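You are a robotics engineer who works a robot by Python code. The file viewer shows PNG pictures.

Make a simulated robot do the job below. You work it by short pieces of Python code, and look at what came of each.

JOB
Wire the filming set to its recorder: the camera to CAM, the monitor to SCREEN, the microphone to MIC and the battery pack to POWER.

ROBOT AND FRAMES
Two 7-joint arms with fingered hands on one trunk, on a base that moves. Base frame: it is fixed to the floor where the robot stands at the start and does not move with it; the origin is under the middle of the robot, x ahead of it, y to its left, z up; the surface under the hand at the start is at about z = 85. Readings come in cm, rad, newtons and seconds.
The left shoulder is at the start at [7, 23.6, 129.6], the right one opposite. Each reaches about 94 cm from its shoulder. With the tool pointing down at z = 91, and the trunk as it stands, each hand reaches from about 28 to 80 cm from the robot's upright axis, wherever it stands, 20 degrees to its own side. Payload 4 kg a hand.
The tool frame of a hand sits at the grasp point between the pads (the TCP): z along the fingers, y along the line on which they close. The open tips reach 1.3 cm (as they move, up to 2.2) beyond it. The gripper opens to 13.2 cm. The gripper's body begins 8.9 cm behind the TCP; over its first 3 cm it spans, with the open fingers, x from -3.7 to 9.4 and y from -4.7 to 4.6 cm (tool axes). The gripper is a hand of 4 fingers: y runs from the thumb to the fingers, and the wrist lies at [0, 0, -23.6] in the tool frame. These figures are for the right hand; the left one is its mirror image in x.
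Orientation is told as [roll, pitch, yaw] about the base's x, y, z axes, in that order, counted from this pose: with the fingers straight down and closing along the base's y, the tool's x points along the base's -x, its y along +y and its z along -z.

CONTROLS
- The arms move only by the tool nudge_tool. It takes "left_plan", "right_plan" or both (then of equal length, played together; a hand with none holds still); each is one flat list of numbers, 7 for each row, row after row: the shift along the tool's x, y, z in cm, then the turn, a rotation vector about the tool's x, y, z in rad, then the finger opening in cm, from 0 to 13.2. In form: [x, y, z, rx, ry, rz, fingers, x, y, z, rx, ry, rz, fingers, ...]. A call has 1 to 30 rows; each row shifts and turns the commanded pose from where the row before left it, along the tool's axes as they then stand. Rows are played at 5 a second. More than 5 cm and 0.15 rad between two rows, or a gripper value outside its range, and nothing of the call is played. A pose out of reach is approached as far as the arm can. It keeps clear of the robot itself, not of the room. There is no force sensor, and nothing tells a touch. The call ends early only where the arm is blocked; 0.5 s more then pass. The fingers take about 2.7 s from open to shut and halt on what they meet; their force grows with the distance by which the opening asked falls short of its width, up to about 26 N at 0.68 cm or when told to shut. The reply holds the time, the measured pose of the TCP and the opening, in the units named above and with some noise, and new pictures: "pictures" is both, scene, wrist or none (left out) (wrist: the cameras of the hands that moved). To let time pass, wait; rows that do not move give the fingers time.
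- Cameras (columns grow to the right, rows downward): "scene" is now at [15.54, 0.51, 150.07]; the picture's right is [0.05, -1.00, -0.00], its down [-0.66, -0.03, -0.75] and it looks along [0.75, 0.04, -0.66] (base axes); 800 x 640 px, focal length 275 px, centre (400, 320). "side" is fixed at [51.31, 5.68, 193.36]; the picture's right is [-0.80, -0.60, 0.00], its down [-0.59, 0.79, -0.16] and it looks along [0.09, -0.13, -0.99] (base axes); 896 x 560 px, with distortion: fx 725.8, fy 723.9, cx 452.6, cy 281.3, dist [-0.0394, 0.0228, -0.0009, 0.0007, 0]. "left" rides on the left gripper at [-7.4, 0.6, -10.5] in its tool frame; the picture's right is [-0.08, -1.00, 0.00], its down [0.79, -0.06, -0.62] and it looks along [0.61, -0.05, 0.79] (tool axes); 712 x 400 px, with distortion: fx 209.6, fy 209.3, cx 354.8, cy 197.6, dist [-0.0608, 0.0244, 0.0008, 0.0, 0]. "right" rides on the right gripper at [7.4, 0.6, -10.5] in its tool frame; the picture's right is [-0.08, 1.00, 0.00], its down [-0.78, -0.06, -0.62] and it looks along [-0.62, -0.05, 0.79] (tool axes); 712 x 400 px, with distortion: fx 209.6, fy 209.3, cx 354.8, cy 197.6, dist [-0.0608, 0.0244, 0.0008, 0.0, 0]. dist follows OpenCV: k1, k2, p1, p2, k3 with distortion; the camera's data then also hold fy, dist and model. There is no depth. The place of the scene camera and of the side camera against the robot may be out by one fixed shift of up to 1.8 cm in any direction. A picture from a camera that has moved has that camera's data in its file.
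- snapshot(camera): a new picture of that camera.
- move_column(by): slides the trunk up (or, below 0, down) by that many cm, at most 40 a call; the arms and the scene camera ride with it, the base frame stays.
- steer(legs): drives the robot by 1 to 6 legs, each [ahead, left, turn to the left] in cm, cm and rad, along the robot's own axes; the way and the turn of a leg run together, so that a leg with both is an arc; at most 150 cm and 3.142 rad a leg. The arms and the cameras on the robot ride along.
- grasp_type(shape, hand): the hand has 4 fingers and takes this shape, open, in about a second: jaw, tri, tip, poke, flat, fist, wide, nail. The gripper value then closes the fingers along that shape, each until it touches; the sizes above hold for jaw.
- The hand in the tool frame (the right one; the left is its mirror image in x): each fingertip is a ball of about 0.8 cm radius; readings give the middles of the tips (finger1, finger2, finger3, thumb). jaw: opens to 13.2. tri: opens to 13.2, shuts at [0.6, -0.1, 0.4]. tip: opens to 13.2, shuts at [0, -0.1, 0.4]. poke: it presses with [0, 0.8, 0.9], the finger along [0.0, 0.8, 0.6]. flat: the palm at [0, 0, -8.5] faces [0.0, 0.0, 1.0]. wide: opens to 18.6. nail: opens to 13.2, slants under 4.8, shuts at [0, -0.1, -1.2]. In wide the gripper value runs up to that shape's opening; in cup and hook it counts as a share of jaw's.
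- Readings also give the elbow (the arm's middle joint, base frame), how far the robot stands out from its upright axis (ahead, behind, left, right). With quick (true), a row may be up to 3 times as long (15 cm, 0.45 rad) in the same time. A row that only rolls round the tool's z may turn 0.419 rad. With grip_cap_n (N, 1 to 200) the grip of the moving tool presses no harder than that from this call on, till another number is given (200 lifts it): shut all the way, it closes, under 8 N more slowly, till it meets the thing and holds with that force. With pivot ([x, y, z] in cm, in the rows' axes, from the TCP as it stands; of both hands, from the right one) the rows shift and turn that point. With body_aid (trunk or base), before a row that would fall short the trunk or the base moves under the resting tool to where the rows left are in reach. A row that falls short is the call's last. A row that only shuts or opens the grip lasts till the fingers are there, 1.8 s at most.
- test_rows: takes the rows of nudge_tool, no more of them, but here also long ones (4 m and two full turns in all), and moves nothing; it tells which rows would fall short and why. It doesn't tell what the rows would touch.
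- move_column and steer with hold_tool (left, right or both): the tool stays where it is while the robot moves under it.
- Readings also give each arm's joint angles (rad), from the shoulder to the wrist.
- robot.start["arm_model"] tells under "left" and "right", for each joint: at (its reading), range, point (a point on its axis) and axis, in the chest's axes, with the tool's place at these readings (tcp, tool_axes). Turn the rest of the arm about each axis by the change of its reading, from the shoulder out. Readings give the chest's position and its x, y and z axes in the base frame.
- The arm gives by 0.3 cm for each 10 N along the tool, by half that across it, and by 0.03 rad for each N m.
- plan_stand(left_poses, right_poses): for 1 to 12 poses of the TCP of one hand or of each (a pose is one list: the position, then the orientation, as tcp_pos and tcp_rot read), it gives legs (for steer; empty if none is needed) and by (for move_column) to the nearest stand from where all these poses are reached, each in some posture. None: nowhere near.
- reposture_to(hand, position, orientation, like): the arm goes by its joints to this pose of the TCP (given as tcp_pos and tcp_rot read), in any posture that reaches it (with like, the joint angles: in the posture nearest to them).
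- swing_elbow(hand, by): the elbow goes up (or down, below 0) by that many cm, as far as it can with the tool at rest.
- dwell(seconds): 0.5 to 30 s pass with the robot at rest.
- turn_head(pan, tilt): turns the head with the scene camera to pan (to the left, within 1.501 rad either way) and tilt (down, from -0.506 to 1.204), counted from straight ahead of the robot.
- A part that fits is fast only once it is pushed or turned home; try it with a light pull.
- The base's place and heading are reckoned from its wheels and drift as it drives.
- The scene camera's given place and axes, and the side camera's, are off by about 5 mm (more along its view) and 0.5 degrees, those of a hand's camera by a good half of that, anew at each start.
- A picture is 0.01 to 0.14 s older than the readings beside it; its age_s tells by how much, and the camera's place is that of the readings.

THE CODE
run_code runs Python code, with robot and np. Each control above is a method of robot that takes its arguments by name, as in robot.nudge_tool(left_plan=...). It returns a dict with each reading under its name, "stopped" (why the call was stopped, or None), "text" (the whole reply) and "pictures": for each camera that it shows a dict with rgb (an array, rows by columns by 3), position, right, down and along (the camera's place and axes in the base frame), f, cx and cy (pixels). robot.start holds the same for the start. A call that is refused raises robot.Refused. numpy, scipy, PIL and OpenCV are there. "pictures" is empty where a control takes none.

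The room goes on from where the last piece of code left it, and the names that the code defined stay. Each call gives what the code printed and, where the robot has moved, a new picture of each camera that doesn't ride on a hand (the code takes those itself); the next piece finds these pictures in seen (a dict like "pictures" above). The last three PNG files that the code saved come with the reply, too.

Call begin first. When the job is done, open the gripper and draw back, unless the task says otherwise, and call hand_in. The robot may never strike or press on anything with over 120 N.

Request:
begin()

```text
The code runs in /workdir/runs/start0.
time_s: 0.0
left_tcp_pos: [46.09, 15.38, 119.61]
left_tcp_rot: [0.0, 0.001, -0.001]
left_width: 13.2
left_shape: jaw
left_fingertips: [[-2.27, 7.4, 0.4], [0.03, 7.46, 0.5], [2.32, 7.31, 0.53], [-0.01, -7.55, 0.46]]
left_joint angles: [2.368, 0.571, -1.916, 1.958, -1.431, 0.649, -1.826]
left_elbow: [29.17, 39.74, 151.18]
right_tcp_pos: [48.0, -23.98, 113.2]
right_tcp_rot: [-0.002, 0.0, 0.0]
right_width: 13.18
right_shape: jaw
right_fingertips: [[2.32, 7.39, 0.49], [-0.02, 7.45, 0.53], [-2.34, 7.3, 0.4], [-0.04, -7.54, 0.4]]
right_joint angles: [-0.555, 2.555, 0.653, 2.025, -1.014, 0.613, 1.229]
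right_elbow: [24.7, -41.38, 153.66]
trunk travel left (down, up): [-77.5, 16.5]
robot x, y, heading: [0.03, -0.04, -0.0]
stands out: [56.1, 28.8, 47.2, 49.3]
chest position: [0.41, 0.03, 129.45]
chest axes: [[1.0, 0.0, -0.0032], [0.0, 1.0, 0.0002], [0.0032, -0.0002, 1.0]]
head pan, tilt: [0.054, 0.714]
at 0 s; pictures: scene, side
```

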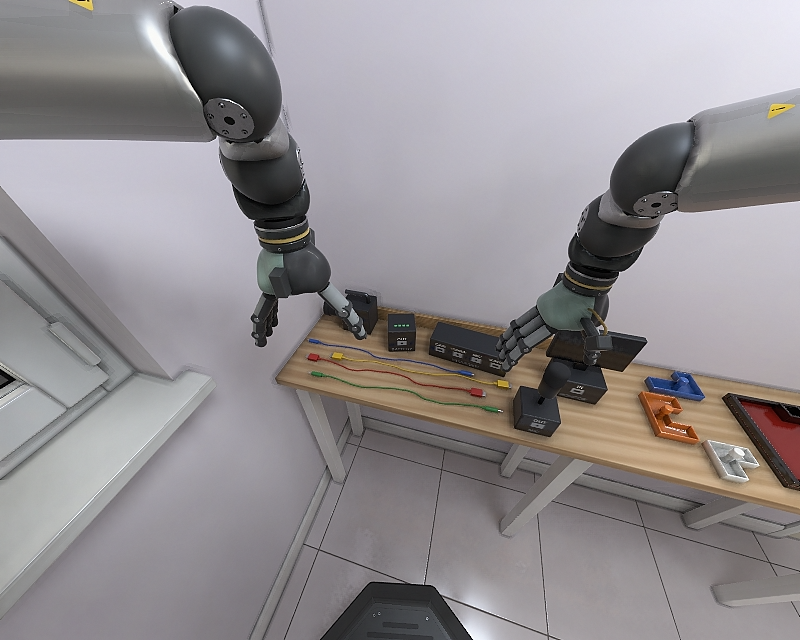

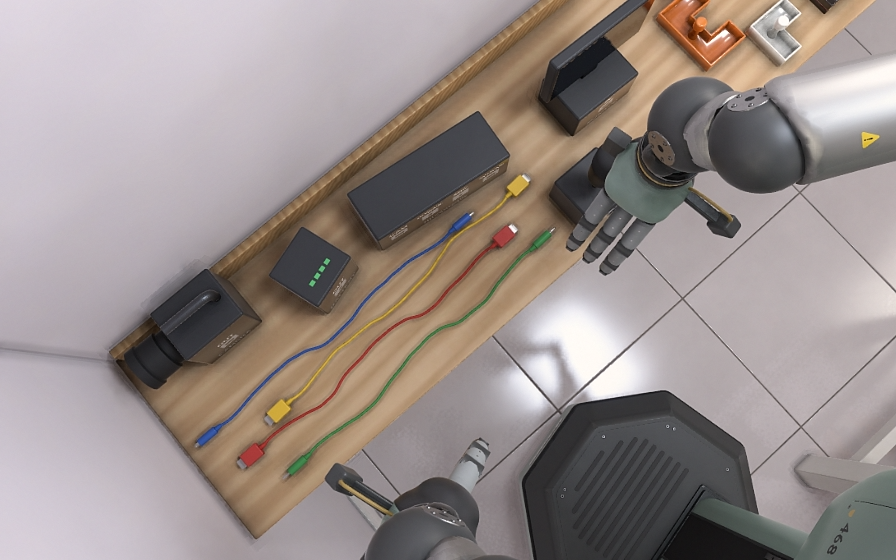

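```python
import numpy as np, cv2, json
from PIL import Image
s=robot.start
print(s.keys())
for k,v in s.items():
    if k not in ('pictures','text'): print(k, v)
for k,p in s['pictures'].items():
    print(k,{a:(b if a!='rgb' else b.shape) for a,b in p.items()})
def save(rgb,name,box=None,scale=1):
    im=Image.fromarray(rgb)
    if box: im=im.crop(box)
    if scale!=1: im=im.resize((int(im.width*scale),int(im.height*scale)),Image.LANCZOS)
    im.save(name)
save(s['pictures']['scene']['rgb'],'a.png',(270,260,670,480),3.5)
save(s['pictures']['side']['rgb'],'b.png',(90,0,690,540),2.2)
```

```text
dict_keys(['stopped', 'text', 'time_s', 'left_tcp_pos', 'left_tcp_rot', 'left_width', 'left_shape', 'left_fingertips', 'left_joint angles', 'left_elbow', 'right_tcp_pos', 'right_tcp_rot', 'right_width', 'right_shape', 'right_fingertips', 'right_joint angles', 'right_elbow', 'trunk travel left (down, up)', 'robot x, y, heading', 'stands out', 'chest position', 'chest axes', 'head pan, tilt', 'pictures', 'arm_model'])
stopped None
time_s 0.0
left_tcp_pos [46.09, 15.38, 119.61]
left_tcp_rot [0.0, 0.001, -0.001]
left_width 13.2
left_shape jaw
left_fingertips [[-2.27, 7.4, 0.4], [0.03, 7.46, 0.5], [2.32, 7.31, 0.53], [-0.01, -7.55, 0.46]]
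left_joint angles [2.368, 0.571, -1.916, 1.958, -1.431, 0.649, -1.826]
left_elbow [29.17, 39.74, 151.18]
right_tcp_pos [48.0, -23.98, 113.2]
right_tcp_rot [-0.002, 0.0, 0.0]
right_width 13.18
right_shape jaw
right_fingertips [[2.32, 7.39, 0.49], [-0.02, 7.45, 0.53], [-2.34, 7.3, 0.4], [-0.04, -7.54, 0.4]]
right_joint angles [-0.555, 2.555, 0.653, 2.025, -1.014, 0.613, 1.229]
right_elbow [24.7, -41.38, 153.66]
trunk travel left (down, up) [-77.5, 16.5]
robot x, y, heading [0.03, -0.04, -0.0]
stands out [56.1, 28.8, 47.2, 49.3]
chest position [0.41, 0.03, 129.45]
chest axes [[1.0, 0.0, -0.0032], [0.0, 1.0, 0.0002], [0.0032, -0.0002, 1.0]]
head pan, tilt [0.054, 0.714]
arm_model {'left': {'at': [2.36894, 0.57055, -1.91707, 1.95756, -1.43187, 0.64909, -1.82631], 'range': [[-1.15192, 2.96706], [-0.40143, 2.56563], [-2.56563, 2.56563], [0.03491, 2.51327], [-1.46608, 1.46608], [-2.00713, 2.00713], [-3.00197, 3.00197]], 'point': [[6.58, 16.25, 0.05], [6.58, 23.58, 0.04], [12.68, 29.21, 6.34], [28.79, 39.86, 21.45], [40.51, 14.24, 20.32], [45.13, 15.44, 14.09], [45.16, 15.44, 8.59]], 'axis': [[0.0, -1.0, 0.0002], [-0.7184, 0.0001, 0.6957], [-0.5855, -0.5403, -0.6044], [0.5482, 0.2854, -0.7861], [-0.7675, -0.2018, -0.6085], [-0.2532, 0.9674, -0.0015], [-0.0053, 0.0002, 1.0]], 'slides': [False, False, False, False, False, False, False], 'tcp': [45.26, 15.44, -9.54], 'tool_axes': [[-1.0, -0.0004, -0.0053], [-0.0004, 1.0, -0.0002], [0.0053, -0.0002, -1.0]]}, 'right': {'at': [-0.55589, 2.55516, 0.65328, 2.02528, -1.01456, 0.61313, 1.22801], 'range': [[-1.15192, 2.96706], [-0.40143, 2.56563], [-2.56563, 2.56563], [0.03491, 2.51327], [-1.46608, 1.46608], [-2.00713, 2.00713], [-3.00197, 3.00197]], 'point': [[6.58, -16.2, 0.05], [6.58, -23.53, 0.05], [11.14, -29.29, 7.44], [24.44, -41.15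, 24.27], [42.93, -22.47, 14.08], [47.22, -23.99, 7.69], [47.25, -23.99, 2.19]], 'axis': [[0.0, -1.0, 0.0002], [-0.8511, 0.0001, 0.5249], [0.4372, -0.5533, 0.709], [-0.2867, 0.6615, 0.693], [0.7671, -0.2748, 0.5797], [0.3361, 0.9418, 0.0018], [0.0055, 0.0, -1.0]], 'slides': [False, False, False, False, False, False, False], 'tcp': [47.35, -23.99, -15.95], 'tool_axes': [[-1.0, 0.0, -0.0055], [0.0, 1.0, 0.0], [0.0055, 0.0, -1.0]]}}
scene {'position': array([ 15.54,   0.51, 150.07]), 'right': array([ 5.350e-02, -9.986e-01, -4.000e-04]), 'down': array([-0.6564, -0.0349, -0.7536]), 'along': array([ 0.7525,  0.0405, -0.6573]), 'f': 274.8, 'cx': 400.0, 'cy': 320.0, 'age_s': 0.065, 'rgb': (640, 800, 3)}
right {'position': array([ 40.58, -23.39, 123.76]), 'right': array([7.640e-02, 9.971e-01, 4.000e-04]), 'down': array([ 0.7848, -0.0604,  0.6168]), 'along': array([ 0.615 , -0.0469, -0.7871]), 'f': 209.6, 'cx': 354.8, 'cy': 197.6, 'fy': 209.3, 'dist': array([-0.0608,  0.0244,  0.0008,  0.    ,  0.    ]), 'model': 'radial', 'age_s': 0.069, 'rgb': (400, 712, 3)}
left {'position': array([ 53.61,  15.99, 130.16]), 'right': array([ 0.0785, -0.9969,  0.    ]), 'down': array([-0.7846, -0.0618,  0.6169]), 'along': array([-0.615 , -0.0484, -0.787 ]), 'f': 209.6, 'cx': 354.8, 'cy': 197.6, 'fy': 209.3, 'dist': array([-0.0608,  0.0244,  0.0008,  0.    ,  0.    ]), 'model': 'radial', 'age_s': 0.075, 'rgb': (400, 712, 3)}
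side {'position': array([ 51.31,   5.68, 193.36]), 'right': array([-0.8009, -0.5987,  0.    ]), 'down': array([-0.5914,  0.7911, -0.1566]), 'along': array([ 0.0938, -0.1255, -0.9877]), 'f': 725.8, 'cx': 452.6, 'cy': 281.3, 'fy': 723.9, 'dist': array([-0.0394,  0.0228, -0.0009,  0.0007,  0.    ]), 'model': 'radial', 'age_s': 0.086, 'rgb': (560, 896, 3)}
at 0 s; pictures: a.png, b.png
```

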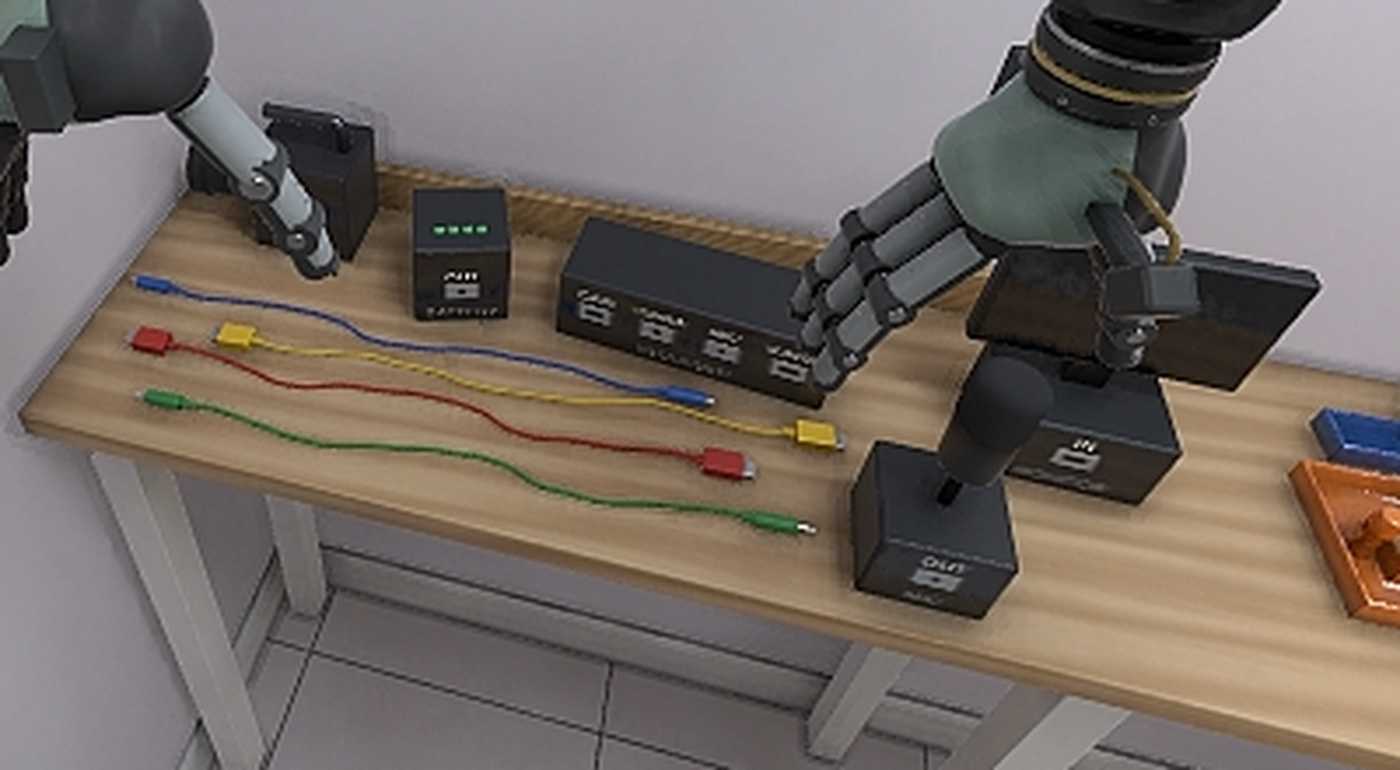

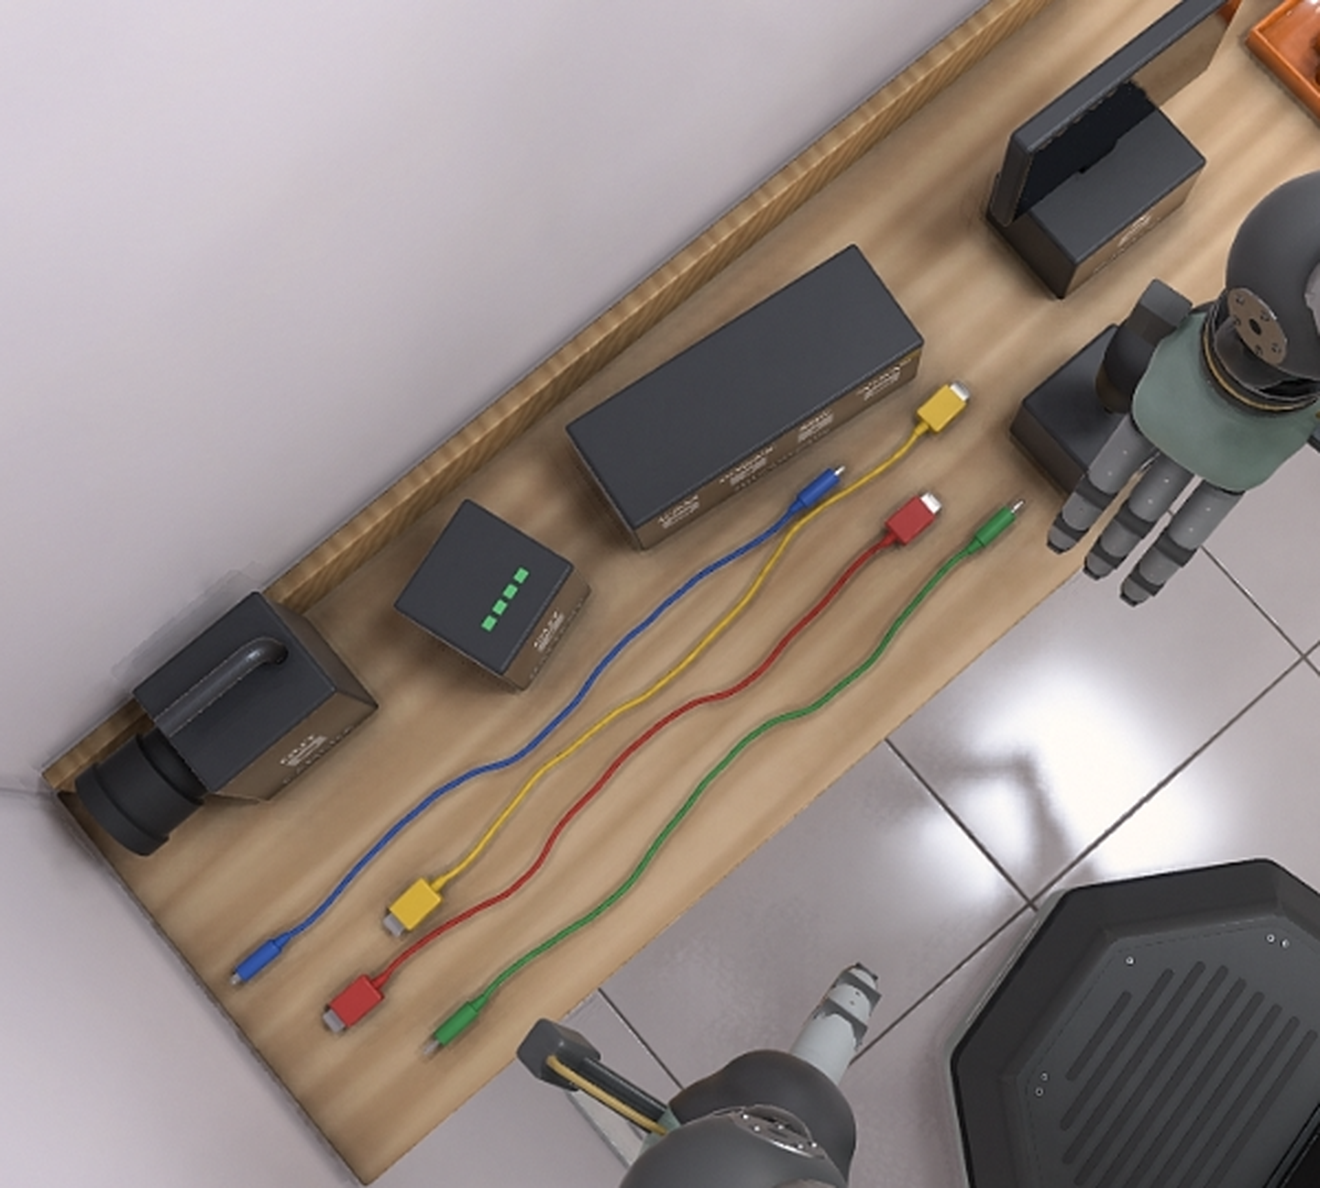

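```python
from scipy.spatial.transform import Rotation as Rot
np.set_printoptions(precision=3,suppress=True,linewidth=160)
def KD(p):
    K=np.array([[p['f'],0,p['cx']],[0,p.get('fy',p['f']),p['cy']],[0,0,1.]])
    D=np.array(p.get('dist',np.zeros(5)),float)
    return K,D
def camR(p):
    M=np.array([p['right'],p['down'],p['along']],float).T
    u,_,vt=np.linalg.svd(M); return u@vt
def ray(p,uv):
    K,D=KD(p)
    n=cv2.undistortPointsIter(np.array(uv,float).reshape(-1,1,2),K,D,None,None,(cv2.TERM_CRITERIA_COUNT|cv2.TERM_CRITERIA_EPS,50,1e-9)).reshape(-1,2)
    d=np.c_[n,np.ones(len(n))]@camR(p).T
    return d/np.linalg.norm(d,axis=1,keepdims=True)
def onz(p,uv,z):
    d=ray(p,uv); o=np.array(p['position'],float)
    return o+d*((z-o[2])/d[:,2])[:,None]
def proj(p,X):
    K,D=KD(p); X=np.array(X,float).reshape(-1,3)
    Xc=(X-np.array(p['position']))@camR(p)
    return cv2.projectPoints(Xc,np.zeros(3),np.zeros(3),K,D)[0].reshape(-1,2)
def tri(obs):
    A=np.zeros((3,3));b=np.zeros(3)
    for p,uv in obs:
        d=ray(p,uv)[0];M=np.eye(3)-np.outer(d,d);A+=M;b+=M@np.array(p['position'])
    X=np.linalg.solve(A,b)
    return X,[proj(p,X)[0]-np.array(uv) for p,uv in obs]
P0=s['pictures']
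sd=P0['side'];sc=P0['scene']
def b2(u,v): return (90+u/2.2,v/2.2)
def a2(u,v): return (270+u/3.5,260+v/3.5)
for n,a,b in [('blueL',(153,285),(257,960)),('redL',(150,341),(355,1002)),('yelL',(235,336),(413,903)),('greenL',(163,400),(455,1025)),('blueR',(685,396),(818,487)),('yelR',(815,433),(942,407)),('redR',(724,464),(910,518)),('greenR',(773,523),(995,527)),('tabcorner',(20,415),(366,1185)),('recTFL',(560,275),(632,527)),('recTBL',(592,220),(567,429)),('batTFL',(413,252),(507,672)),('batTFR',(511,250),(573,567))]:
    print(n,tri([(sc,a2(*a)),(sd,b2(*b))]), onz(sd,b2(*b),85.5))
save(P0['left']['rgb'],'a.png',None,2)
save(P0['right']['rgb'],'b.png',None,2)
```

```text
blueL (array([76.366, 31.761, 86.446]), [array([-0.089,  0.007]), array([ 0.075, -0.181])]) [[76.58  32.019 85.5  ]]
redL (array([69.411, 29.907, 86.717]), [array([-0.038,  0.004]), array([ 0.029, -0.074])]) [[69.614 30.194 85.5  ]]
yelL (array([70.367, 22.632, 86.729]), [array([ 0.101, -0.009]), array([-0.086,  0.194])]) [[70.595 22.798 85.5  ]]
greenL (array([63.267, 27.072, 86.634]), [array([-0.206,  0.024]), array([ 0.143, -0.381])]) [[63.377 27.355 85.5  ]]
blueR (array([ 65.807, -15.824,  86.845]), [array([ 0.685, -0.01 ]), array([-0.823,  0.968])]) [[ 65.98  -16.293  85.5  ]]
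yelR (array([ 62.308, -25.392,  87.336]), [array([0.634, 0.016]), array([-0.776,  0.765])]) [[ 62.475 -26.1    85.5  ]]
redR (array([ 59.49 , -17.946,  86.722]), [array([0.43 , 0.006]), array([-0.5  ,  0.552])]) [[ 59.573 -18.331  85.5  ]]
greenR (array([ 54.48 , -20.764,  86.918]), [array([0.866, 0.034]), array([-0.979,  1.011])]) [[ 54.495 -21.333  85.5  ]]
tabcorner (array([61.665, 38.653, 85.926]), [array([-0.46 ,  0.062]), array([ 0.252, -0.857])]) [[61.661 38.899 85.5  ]]
recTFL (array([72.914, -5.325, 93.172]), [array([ 0.497, -0.026]), array([-0.599,  0.829])]) [[74.575 -6.325 85.5  ]]
recTBL (array([80.4  , -8.213, 92.788]), [array([-0.209,  0.01 ]), array([ 0.275, -0.359])]) [[82.507 -9.149 85.5  ]]
batTFL (array([73.07 ,  6.893, 95.066]), [array([ 0.702, -0.048]), array([-0.757,  1.292])]) [[75.218  6.789 85.5  ]]
batTFR (array([73.961, -1.022, 94.83 ]), [array([ 0.014, -0.001]), array([-0.016,  0.024])]) [[76.106 -1.661 85.5  ]]
at 0 s; pictures: a.png, b.png
```

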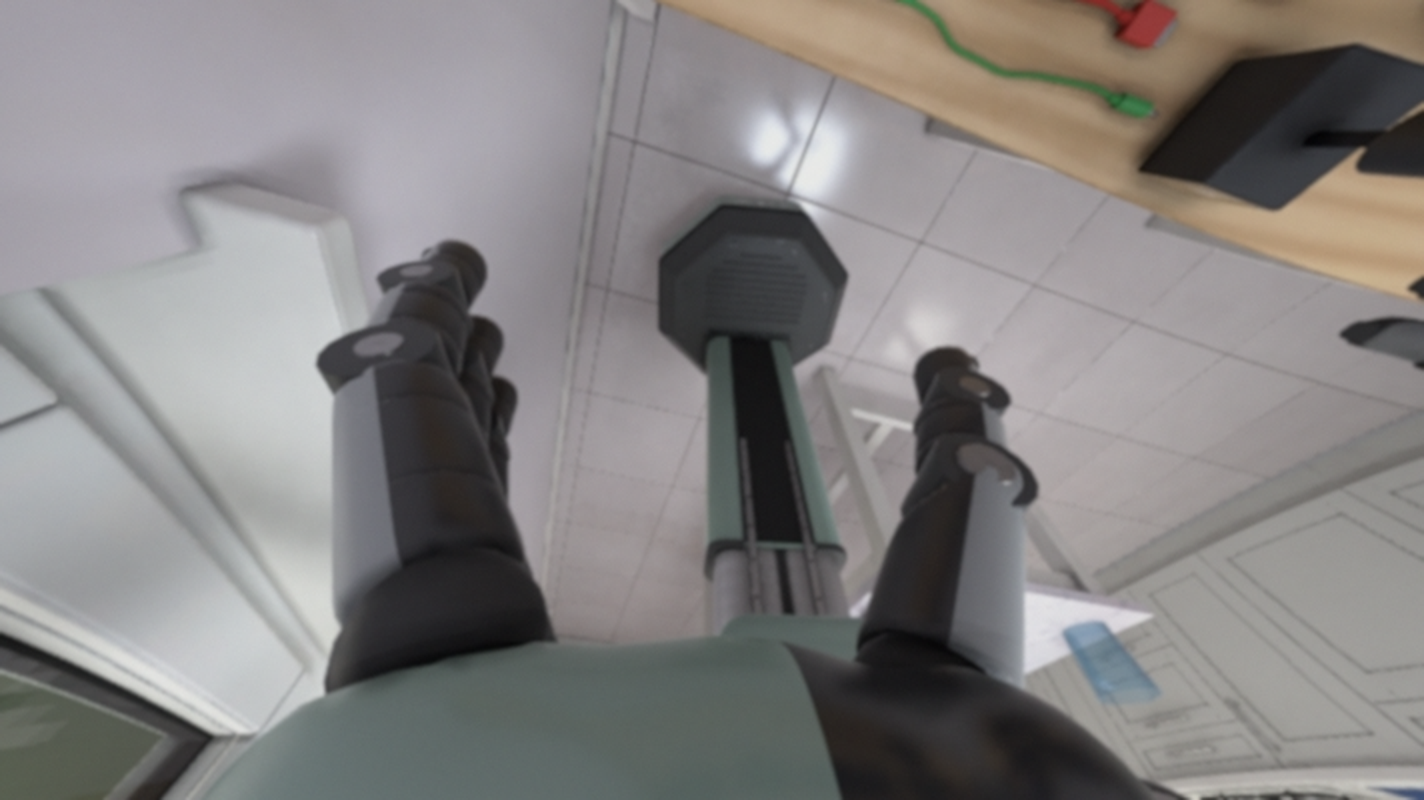

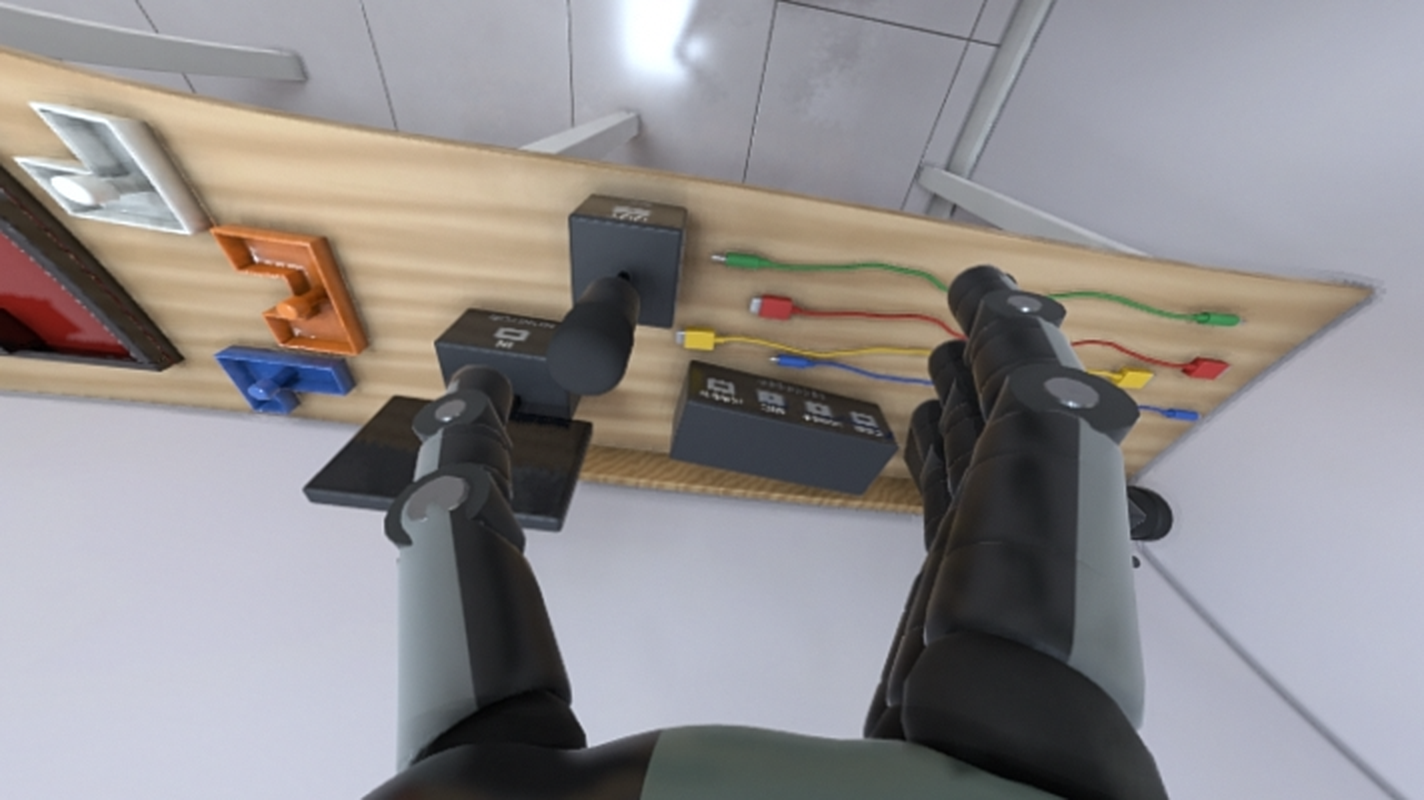

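```python
print('left wall floor',onz(sc,[(262,638),(300,548),(331,476),(351,436)],0))
print('back wall floor',onz(sc,[(365,427),(500,462),(640,500),(760,532)],0))
print('table front (side)',onz(sd,[b2(366,1183),b2(595,993),b2(885,738),b2(1080,568)],85.9))
print('table left (side)',onz(sd,[b2(366,1183),b2(60,800)],85.9))
print('sill',tri([(sc,(205,376)),(P0['left'],(330/2,218/2))]))
print('corner top', onz(sd,[b2(42,775),b2(275,585),b2(985,0)],90))
for n,uv,z in [('cam TFR',b2(340,688),99),('cam TBR',b2(262,592),99),('cam TFL',b2(212,793),99),('cam BFR',b2(377,708),85.9),('cam BFL',b2(262,802),85.9),('rec BFL',b2(643,549),85.9),('rec BFR',b2(917,378),85.9),('rec TFR',b2(922,343),93),('bat BFL',b2(522,690),85.9),('bat BFR',b2(592,588),85.9),('mon BFL',b2(1060,297),85.9),('mon TFL',b2(1072,262),93),('mon TFR',b2(1205,155),93)]:
    print(n,onz(sd,uv,z))
for n,uv,z in [('mic BFL',a2(855,587),85.9),('mic BFR',a2(985,618),85.9),('mic TFL',a2(878,540),93),('mic TFR',a2(1017,572),93),('mic TBL',a2(877,442),93)]:
    print(n,onz(sc,uv,z))
import inspect
print([m for m in dir(robot) if not m.startswith('_')])
```

```text
left wall floor [[12.21  49.738  0.   ]
 [37.591 44.389  0.   ]
 [66.224 38.056  0.   ]
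 [87.222 31.877  0.   ]]
back wall floor [[  92.905   24.841    0.   ]
 [  77.581  -48.353    0.   ]
 [  63.675 -110.865    0.   ]
 [  53.831 -156.264    0.   ]]
table front (side) [[ 61.701  38.677  85.9  ]
 [ 57.227  20.085  85.9  ]
 [ 51.925  -4.964  85.9  ]
 [ 48.134 -22.387  85.9  ]]
table left (side) [[61.701 38.677 85.9  ]
 [93.97  31.82  85.9  ]]
sill (array([ 45.752,  37.954, 107.015]), [array([8.02 , 3.136]), array([-16.551,   2.126])])
corner top [[ 94.354  30.304  90.   ]
 [ 90.138  11.419  90.   ]
 [ 77.005 -50.636  90.   ]]
cam TFR [[79.627 13.401 99.   ]]
cam TBR [[87.115 11.723 99.   ]]
cam TFL [[81.763 22.836 99.   ]]
cam BFR [[80.674 14.018 85.9  ]]
cam BFL [[82.889 23.64  85.9  ]]
rec BFL [[72.936 -5.509 85.9  ]]
rec BFR [[ 65.067 -26.639  85.9  ]]
rec TFR [[ 65.302 -26.629  93.   ]]
bat BFL [[73.548  7.141 85.9  ]]
bat BFR [[74.067 -1.259 85.9  ]]
mon BFL [[ 60.495 -37.499  85.9  ]]
mon TFL [[ 60.655 -37.113  93.   ]]
mon TFR [[ 57.872 -48.681  93.   ]]
mic BFL [[ 50.388 -25.648  85.9  ]]
mic BFR [[ 48.606 -33.933  85.9  ]]
mic TFL [[ 49.856 -25.07   93.   ]]
mic TFR [[ 48.085 -33.209  93.   ]]
mic TBL [[ 57.54  -27.098  93.   ]]
['Refused', 'start']
at 0 s; pictures: none, as the robot has not moved
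```

```python
import time
R0=np.diag([-1.,1,-1])
def rpy2R(r): return Rot.from_euler('xyz',r).as_matrix()@R0
def R2rpy(R): return Rot.from_matrix(R@R0).as_euler('xyz')
ST=dict(s)
def upd(r):
    for k,v in r.items():
        if k not in('pictures','text'): ST[k]=v
    if r.get('stopped'): print('STOPPED:',r['stopped'])
    return r
def pose(h): return np.array(ST[h+'_tcp_pos'],float), rpy2R(ST[h+'_tcp_rot'])
GR={'left':13.2,'right':13.2}
def mkrows(p0,Ra,p1,Rb,g,step=2.5,astep=0.09,n=None):
    rv=Rot.from_matrix(Ra.T@Rb).as_rotvec()
    if n is None: n=max(1,int(np.ceil(max(np.linalg.norm(p1-p0)/step,np.linalg.norm(rv)/astep))))
    rows=[];R=Ra.copy();dR=Rot.from_rotvec(rv/n).as_matrix()
    for i in range(n):
        rows.append(list(R.T@((p1-p0)/n))+list(rv/n)+[g]);R=R@dR
    return rows
def play(h,rows,pics='none',**kw):
    r=None
    for i in range(0,len(rows),30):
        r=upd(robot.nudge_tool(**{h+'_plan':[float(x) for row in rows[i:i+30] for x in row]},pictures=pics if i+30>=len(rows) else 'none',**kw))
        if r.get('stopped'): break
    return r
def goto(h,p=None,R=None,g=None,step=2.5,astep=0.09,pics='none',**kw):
    p0,Ra=pose(h)
    p=p0 if p is None else np.array(p,float); R=Ra if R is None else R
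    if g is not None: GR[h]=g
    return play(h,mkrows(p0,Ra,p,R,GR[h],step,astep),pics,**kw)
def test(h,wps):
    p0,Ra=pose(h);rows=[]
    for p,R in wps:
        p=np.array(p,float);rows+=mkrows(p0,Ra,p,R,GR[h],n=1);p0,Ra=p,R
    return robot.test_rows(**{h+'_plan':[float(x) for row in rows for x in row]})['text']
def show(h=None):
    for hh in ([h] if h else ['left','right']):
        print(hh,ST[hh+'_tcp_pos'],np.degrees(ST[hh+'_tcp_rot']),'w',ST[hh+'_width'],'q',ST[hh+'_joint angles'],'elbow',ST[hh+'_elbow'])
    print('base',ST['robot x, y, heading'],'out',ST['stands out'],'chest',ST['chest position'],'t',ST['time_s'])
def snap(c):
    r=robot.snapshot(camera=c); upd(r); return r['pictures'][c]
def ori(yaw,lean,h='right',roll=0):
    # fingers lean forward (toward heading yaw) by lean degrees; camera behind
    R=Rot.from_euler('z',yaw,degrees=True).as_matrix()@Rot.from_euler('x',roll,degrees=True).as_matrix()@Rot.from_euler('y',-lean,degrees=True).as_matrix()@R0
    if h=='left': R=R@np.diag([-1.,-1,1])
    return R
AM=s['arm_model']
def fk(h,q):
    m=AM[h];pts=[np.array(x,float) for x in m['point']];ax=[np.array(x,float)/np.linalg.norm(x) for x in m['axis']]
    R=np.eye(3);t=np.zeros(3);P=[];A=[]
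    for i in range(7):
        pi=R@pts[i]+t;ai=R@ax[i];P.append(pi);A.append(ai)
        Q=Rot.from_rotvec(ai*(q[i]-m['at'][i])).as_matrix()
        R=Q@R;t=Q@(t-pi)+pi
    return R@np.array(m['tcp'])+t,R@np.array(m['tool_axes']).T,np.array(P),np.array(A)
print(ori(0,30),ori(0,30,'left'))
r=upd(robot.steer(legs=[[0,-10,0],[0,0,-0.218]]));print(r['text'])
```

```text
[[-0.866  0.     0.5  ]
 [ 0.     1.     0.   ]
 [-0.5    0.    -0.866]] [[ 0.866  0.     0.5  ]
 [ 0.    -1.     0.   ]
 [ 0.5    0.    -0.866]]
time_s: 2.4
left_tcp_pos: [48.26, -5.02, 119.74]
left_tcp_rot: [0.001, 0.002, -0.216]
left_width: 13.2
left_shape: jaw
left_fingertips: [[-2.27, 7.4, 0.4], [0.03, 7.46, 0.5], [2.32, 7.31, 0.53], [-0.01, -7.55, 0.46]]
left_joint angles: [2.368, 0.569, -1.916, 1.957, -1.433, 0.651, -1.827]
left_elbow: [37.43, 22.93, 150.84]
right_tcp_pos: [41.69, -43.86, 113.17]
right_tcp_rot: [0.002, 0.001, -0.218]
right_width: 13.18
right_shape: jaw
right_fingertips: [[2.32, 7.39, 0.49], [-0.02, 7.45, 0.53], [-2.34, 7.3, 0.4], [-0.04, -7.54, 0.4]]
right_joint angles: [-0.557, 2.555, 0.653, 2.025, -1.014, 0.614, 1.227]
right_elbow: [15.35, -55.47, 153.52]
trunk travel left (down, up): [-77.5, 16.5]
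robot x, y, heading: [0.09, -9.78, -0.218]
stands out: [56.1, 28.8, 47.0, 49.5]
chest position: [0.3, -10.03, 129.64]
chest axes: [[0.9766, -0.215, -0.0033], [0.215, 0.9766, 0.0011], [0.0029, -0.0018, 1.0]]
head pan, tilt: [0.054, 0.714]
at 2 s; pictures: scene, side
```

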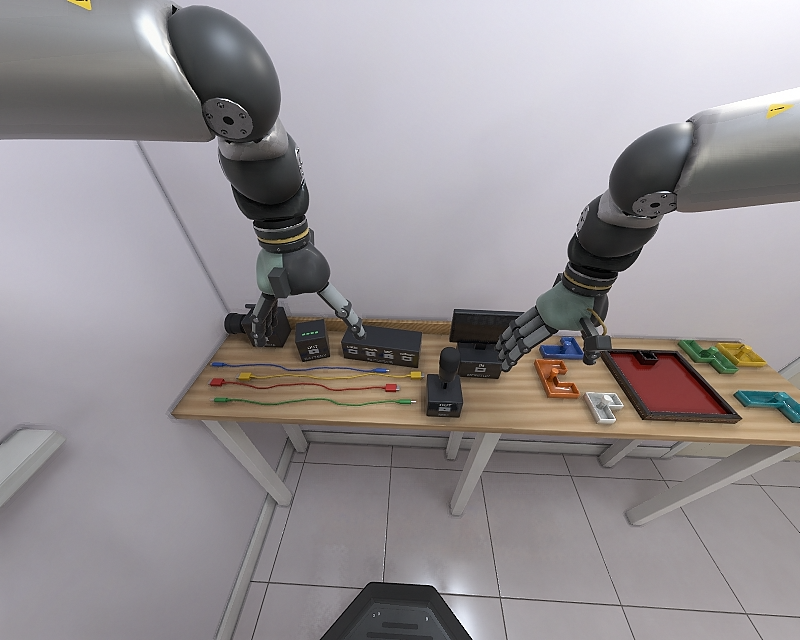

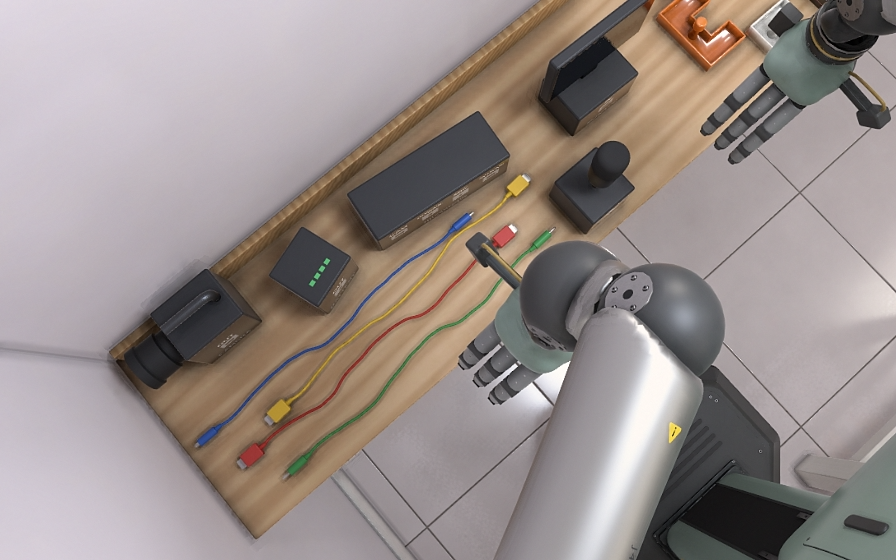

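```python
ims=[];ims2=[]
for shp,w in [('tip',2.2),('nail',2.2),('tri',2.2),('jaw',2.2)]:
    upd(robot.grasp_type(shape=shp,hand='right'))
    goto('right',g=w); upd(robot.dwell(seconds=1.0))
    print(shp,ST['right_width'],ST['right_fingertips'])
    ims.append(snap('right')['rgb']); ims2.append(snap('scene')['rgb'][270:400,480:640])
save(np.vstack([np.hstack(ims[:2]),np.hstack(ims[2:])]),'a.png')
save(np.vstack([np.hstack(ims2[:2]),np.hstack(ims2[2:])]),'b.png',None,4)
show()
```

```text
tip 2.39 [[2.27, 10.3, -1.14], [0.06, 1.87, 0.4], [-2.35, 10.3, -1.16], [0.02, -2.1, 0.33]]
nail 2.19 [[2.32, 10.27, -1.2], [0.02, 1.91, -1.1], [-2.3, 10.42, -1.25], [0.08, -2.24, -1.13]]
tri 2.2 [[2.36, 1.93, 0.5], [-0.04, 1.89, 0.48], [-2.34, 10.1, -1.01], [-0.03, -1.93, 0.29]]
jaw 2.21 [[2.28, 1.98, 0.44], [-0.02, 1.91, 0.49], [-2.24, 1.96, 0.4], [-0.05, -1.98, 0.41]]
left [48.23, -4.88, 119.72] [ -0.057   0.115 -12.376] w 13.2 q [2.368, 0.569, -1.916, 1.957, -1.433, 0.651, -1.827] elbow [37.1, 22.71, 150.83]
right [41.58, -43.69, 113.26] [  0.      0.057 -12.49 ] w 2.21 q [-0.553, 2.553, 0.653, 2.028, -1.016, 0.614, 1.227] elbow [15.32, -55.56, 153.66]
base [0.09, -9.78, -0.218] out [56.1, 28.8, 47.2, 49.4] chest [0.35, -9.98, 129.58] t 22.6
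at 23 s; pictures: scene, side, a.png, b.png
```

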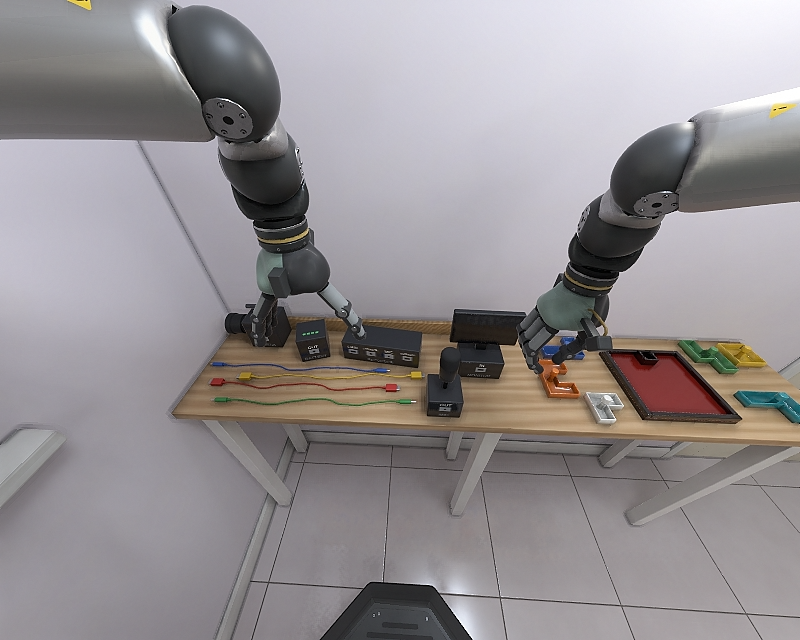

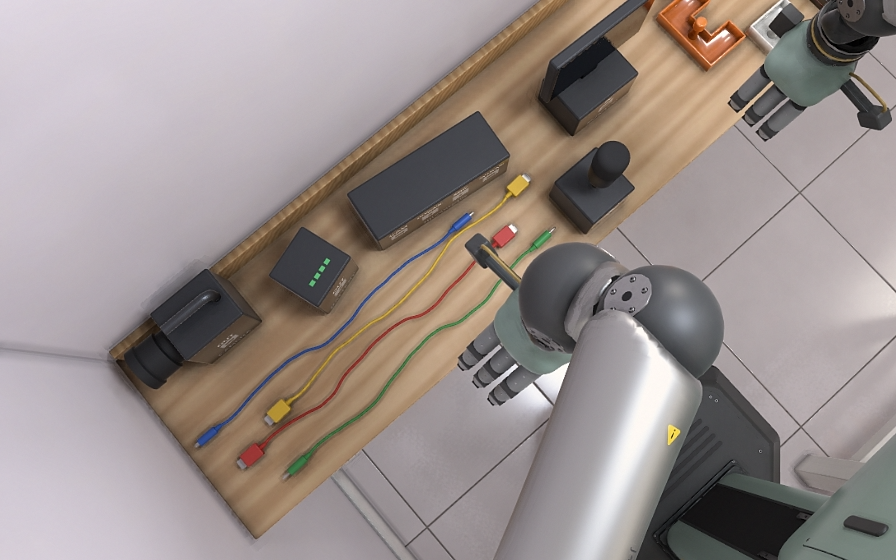

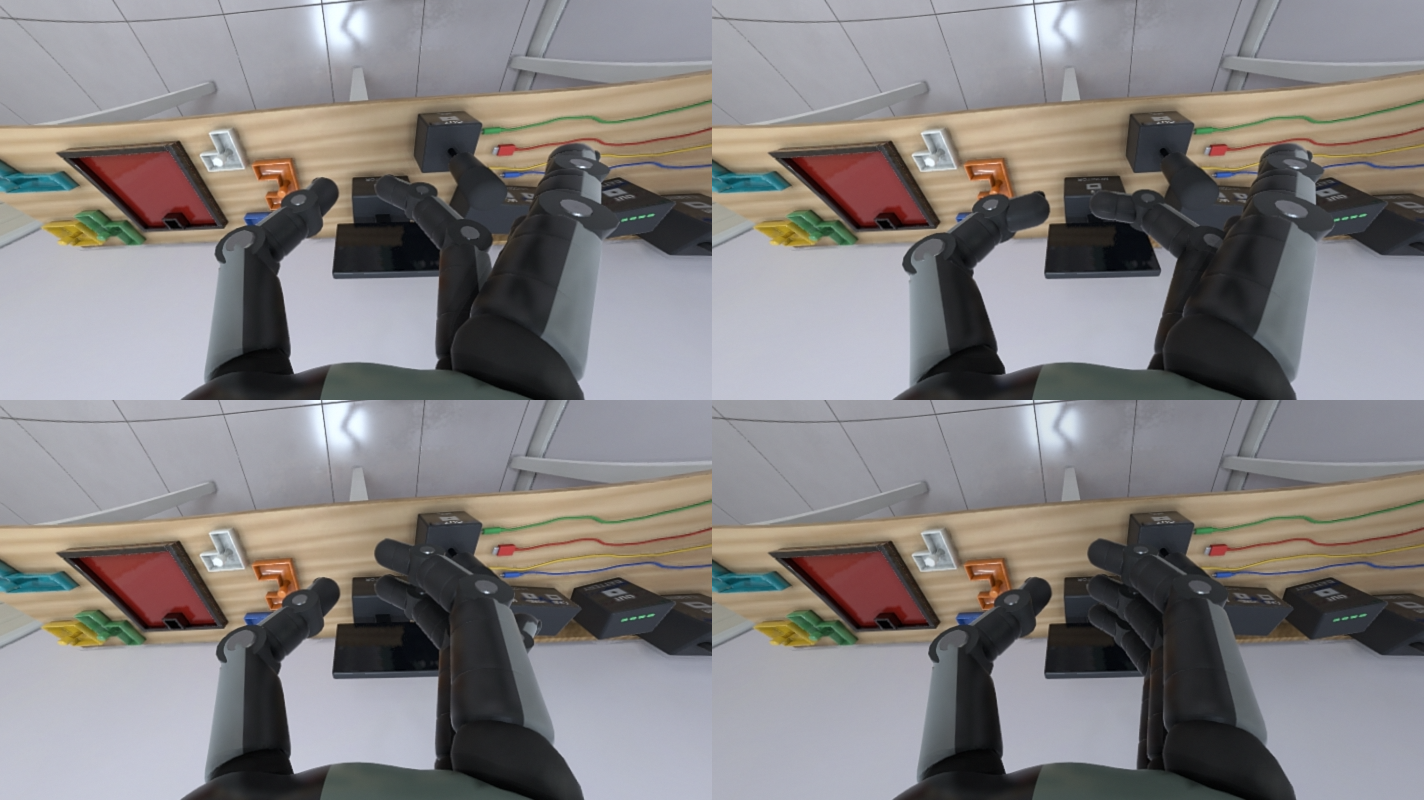

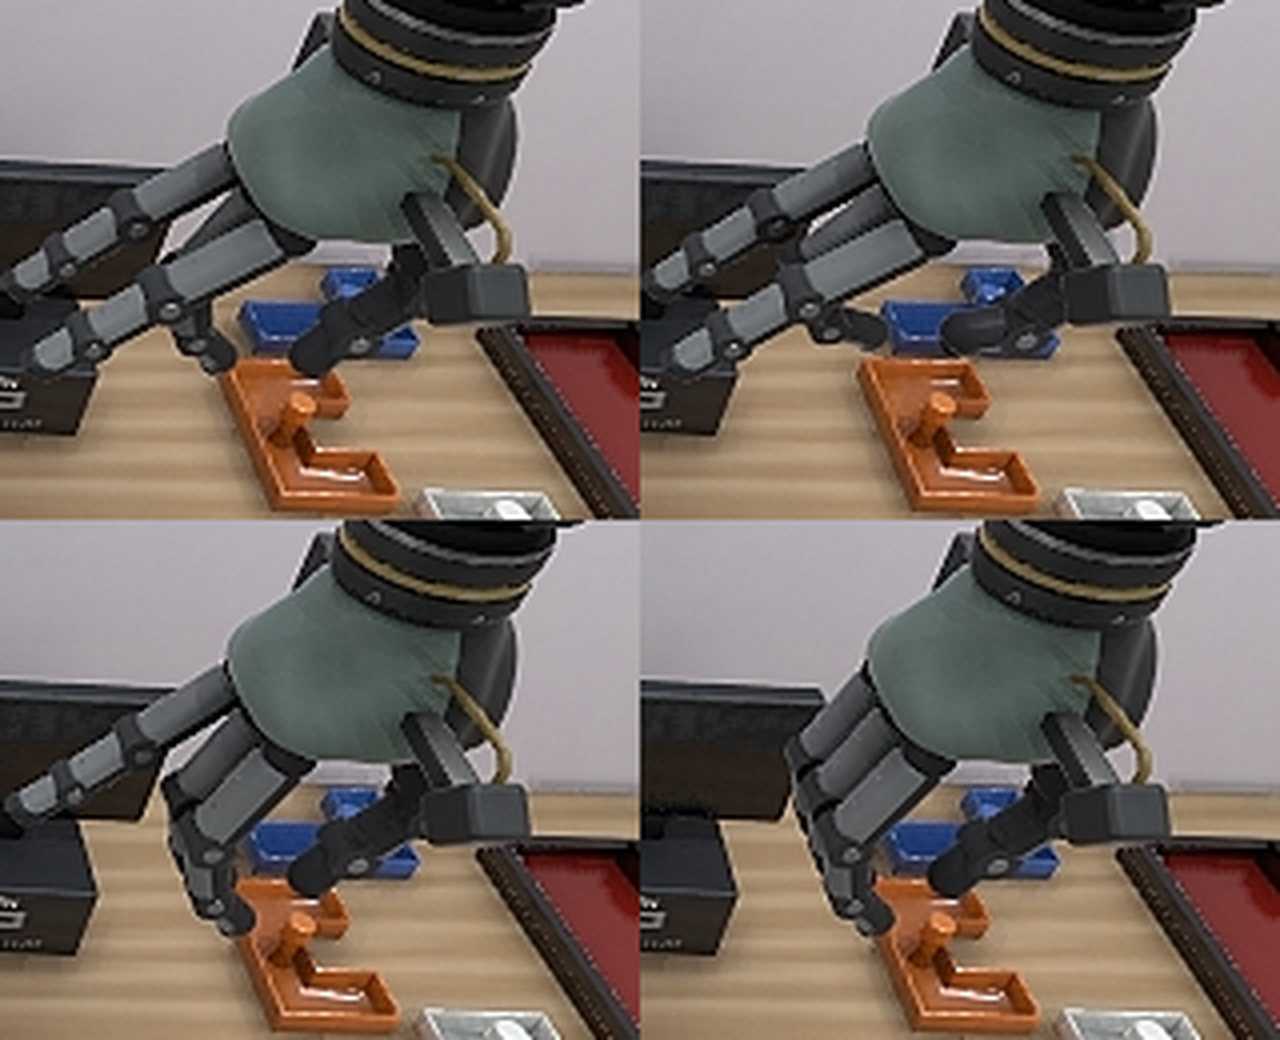

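```python
TH=np.radians(-12.5)
RT=Rot.from_euler('z',TH).as_matrix()
def W(u,v,z): return RT@np.array([u,v,z],float)
def T(p): return np.array(p,float)@RT
def O(yaw,lean,h='right',roll=0): return ori(yaw-12.5,lean,h,roll)
S1=seen
print('mic top',tri([(S1['scene'],(450,356)),(S1['side'],(611,158))]))
print('mon topL',tri([(S1['scene'],(454,309)),(S1['side'],(549,62))]))
from scipy.optimize import least_squares
def chest():
    return np.array(ST['chest position'],float),np.array(ST['chest axes'],float).T
def fkw(h,q,ch=None):
    c,C=ch or chest();p,R,P,A=fk(h,q);return C@p+c,C@R,P@C.T+c,A@C.T
for h in('left','right'):
    p,R,P,A=fkw(h,ST[h+'_joint angles']);print(p,ST[h+'_tcp_pos'],P[3],ST[h+'_elbow'])
def ik(h,p,R,q0,ch=None,w=0.02):
    lo,hi=np.array(AM[h]['range']).T
    q0=np.clip(q0,lo+1e-3,hi-1e-3)
    def f(q):
        pp,RR,_,_=fkw(h,q,ch)
        return np.r_[pp-p,30*Rot.from_matrix(RR.T@R).as_rotvec(),w*(q-q0)]
    r=least_squares(f,q0,bounds=(lo,hi),max_nfev=80)
    return r.x,np.linalg.norm(r.fun[:6])
def ch_at(u,v,z=129.5,yaw=0): return W(u,v,z),Rot.from_euler('z',TH+np.radians(yaw)).as_matrix()
def iks(h,p,R,ch=None,n=12,seed=0):
    rng=np.random.default_rng(seed);lo,hi=np.array(AM[h]['range']).T;out=[]
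    for i in range(n):
        q,e=ik(h,p,R,lo+(hi-lo)*rng.uniform(.15,.85,7),ch)
        if e<0.05: out.append((min(np.min(q-lo),np.min(hi-q)),q,T(fkw(h,q,ch)[2][3])))
    return sorted(out,key=lambda x:-x[0])
ch=ch_at(12,-9.5)
for h,n,p,R in [('right','rec',W(69,0,89.5),O(-8,30)),('right','pickR',W(62,-5,87),O(-90,30)),('right','pickL',W(62,42,87),O(90,30)),('right','mon',W(65,-29,89.5),O(0,30)),('right','mic',W(52,-18,89.5),O(0,30)),
                ('left','rec',W(69,0,89.5),O(-8,30,'left')),('left','pickR',W(62,-5,87),O(-90,30,'left')),('left','pickL',W(62,42,87),O(90,30,'left')),('left','cam',W(73,36,89.5),O(0,30,'left')),('left','mon',W(65,-29,89.5),O(0,30,'left')),('left','mic',W(52,-18,89.5),O(0,30,'left'))]:
    print(h,n)
    for m,q,e in iks(h,p,R,ch)[:3]: print('   %.2f'%m,q,e)
```

```text
mic top (array([ 53.105, -30.227, 104.697]), [array([ 0.807, -0.338]), array([-0.868,  1.265])])
mon topL (array([ 66.726, -35.292, 106.419]), [array([ 0.787, -0.338]), array([-1.013,  1.416])])
[ 47.779  -4.643 119.89 ] [48.23, -4.88, 119.72] [ 37.118  22.695 150.946] [37.1, 22.71, 150.83]
[ 41.295 -43.586 113.53 ] [41.58, -43.69, 113.26] [ 15.359 -55.485 153.782] [15.32, -55.56, 153.66]
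right rec
   0.34 [ 0.602 -0.05  -1.032  1.516  0.128 -1.664 -0.546] [ 39.558 -28.601 102.049]
   0.34 [ 0.604 -0.05  -1.042  1.515  0.166 -1.664 -0.575] [ 39.601 -28.594 102.083]
   0.34 [ 0.627 -0.057 -1.119  1.494  0.478 -1.667 -0.811] [ 40.036 -28.23  102.484]
right pickR
right pickL
right mon
   0.41 [ 0.068  0.242 -0.423  2.099  0.729 -1.597 -1.815] [ 23.852 -40.124  95.818]
   0.40 [-0.011  0.01  -0.028  2.114 -0.43  -1.584 -1.112] [ 21.446 -33.303  94.798]
   0.39 [-0.016  0.097 -0.161  2.121 -0.024 -1.577 -1.359] [ 21.227 -35.895  94.897]
right mic
   0.16 [-0.072  0.3   -0.561  2.349 -0.613 -1.727 -0.341] [ 18.918 -41.713  95.779]
   0.16 [-0.068  0.308 -0.57   2.35  -0.595 -1.726 -0.346] [ 19.059 -41.97   95.848]
   0.16 [-0.057  0.326 -0.59   2.35  -0.557 -1.723 -0.358] [ 19.379 -42.525  96.006]
left rec
   0.45 [ 0.167  0.08  -0.401  1.938  0.037 -1.558 -1.326] [27.301 15.64  95.818]
   0.45 [ 0.162  0.056 -0.332  1.936 -0.219 -1.559 -1.143] [27.208 15.012 95.771]
   0.44 [ 0.231  0.118 -0.58   1.909  0.699 -1.568 -1.805] [29.195 16.457 96.413]
left pickR
   0.67 [ 1.39   0.661 -1.807  1.735 -0.799  0.073 -0.539] [ 47.286  32.987 123.644]
   0.42 [ 1.133  0.667 -1.429  1.699 -1.047 -0.042 -0.666] [ 45.261  33.128 117.647]
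   0.37 [ 1.08   0.659 -1.35   1.691 -1.097 -0.07  -0.69 ] [ 44.823  32.928 116.418]
left pickL
   0.16 [ 0.167  0.494  0.04   1.699 -0.153 -1.848  0.027] [ 26.85   30.66  100.002]
   0.11 [ 1.624  0.901 -2.158  1.541 -1.356 -0.364  2.267] [ 42.255  39.688 129.152]
   0.09 [ 0.299  0.728 -0.47   1.625  0.94  -1.918 -0.641] [ 29.238  36.148 104.733]
left cam
   0.67 [ 1.178  1.239 -1.472  1.627 -0.796 -0.3    0.249] [ 31.904  45.902 124.415]
   0.62 [ 1.006  1.228 -1.244  1.619 -0.849 -0.334  0.203] [ 31.367  45.797 122.688]
   0.56 [ 0.834  1.202 -1.01   1.61  -0.908 -0.374  0.151] [ 30.848  45.52  120.743]
left mon
   0.17 [ 0.629 -0.228 -1.157  1.367  0.179 -1.62  -0.581] [ 39.202   3.439 103.514]
   0.17 [ 0.629 -0.229 -1.163  1.366  0.206 -1.619 -0.603] [ 39.191   3.401 103.521]
   0.17 [ 0.632 -0.231 -1.065  1.362 -0.27  -1.619 -0.222] [ 39.492   3.468 103.734]
left mic
   0.15 [ 0.485  0.144 -1.303  2.003  0.014 -1.855 -0.278] [35.65  16.06  99.201]
   0.15 [ 0.416  0.119 -1.205  2.001 -0.196 -1.858 -0.175] [33.787 15.293 98.187]
   0.15 [ 0.408  0.115 -1.194  2.001 -0.22  -1.859 -0.163] [33.574 15.181 98.08 ]
at 23 s; pictures: none, as the robot has not moved
```

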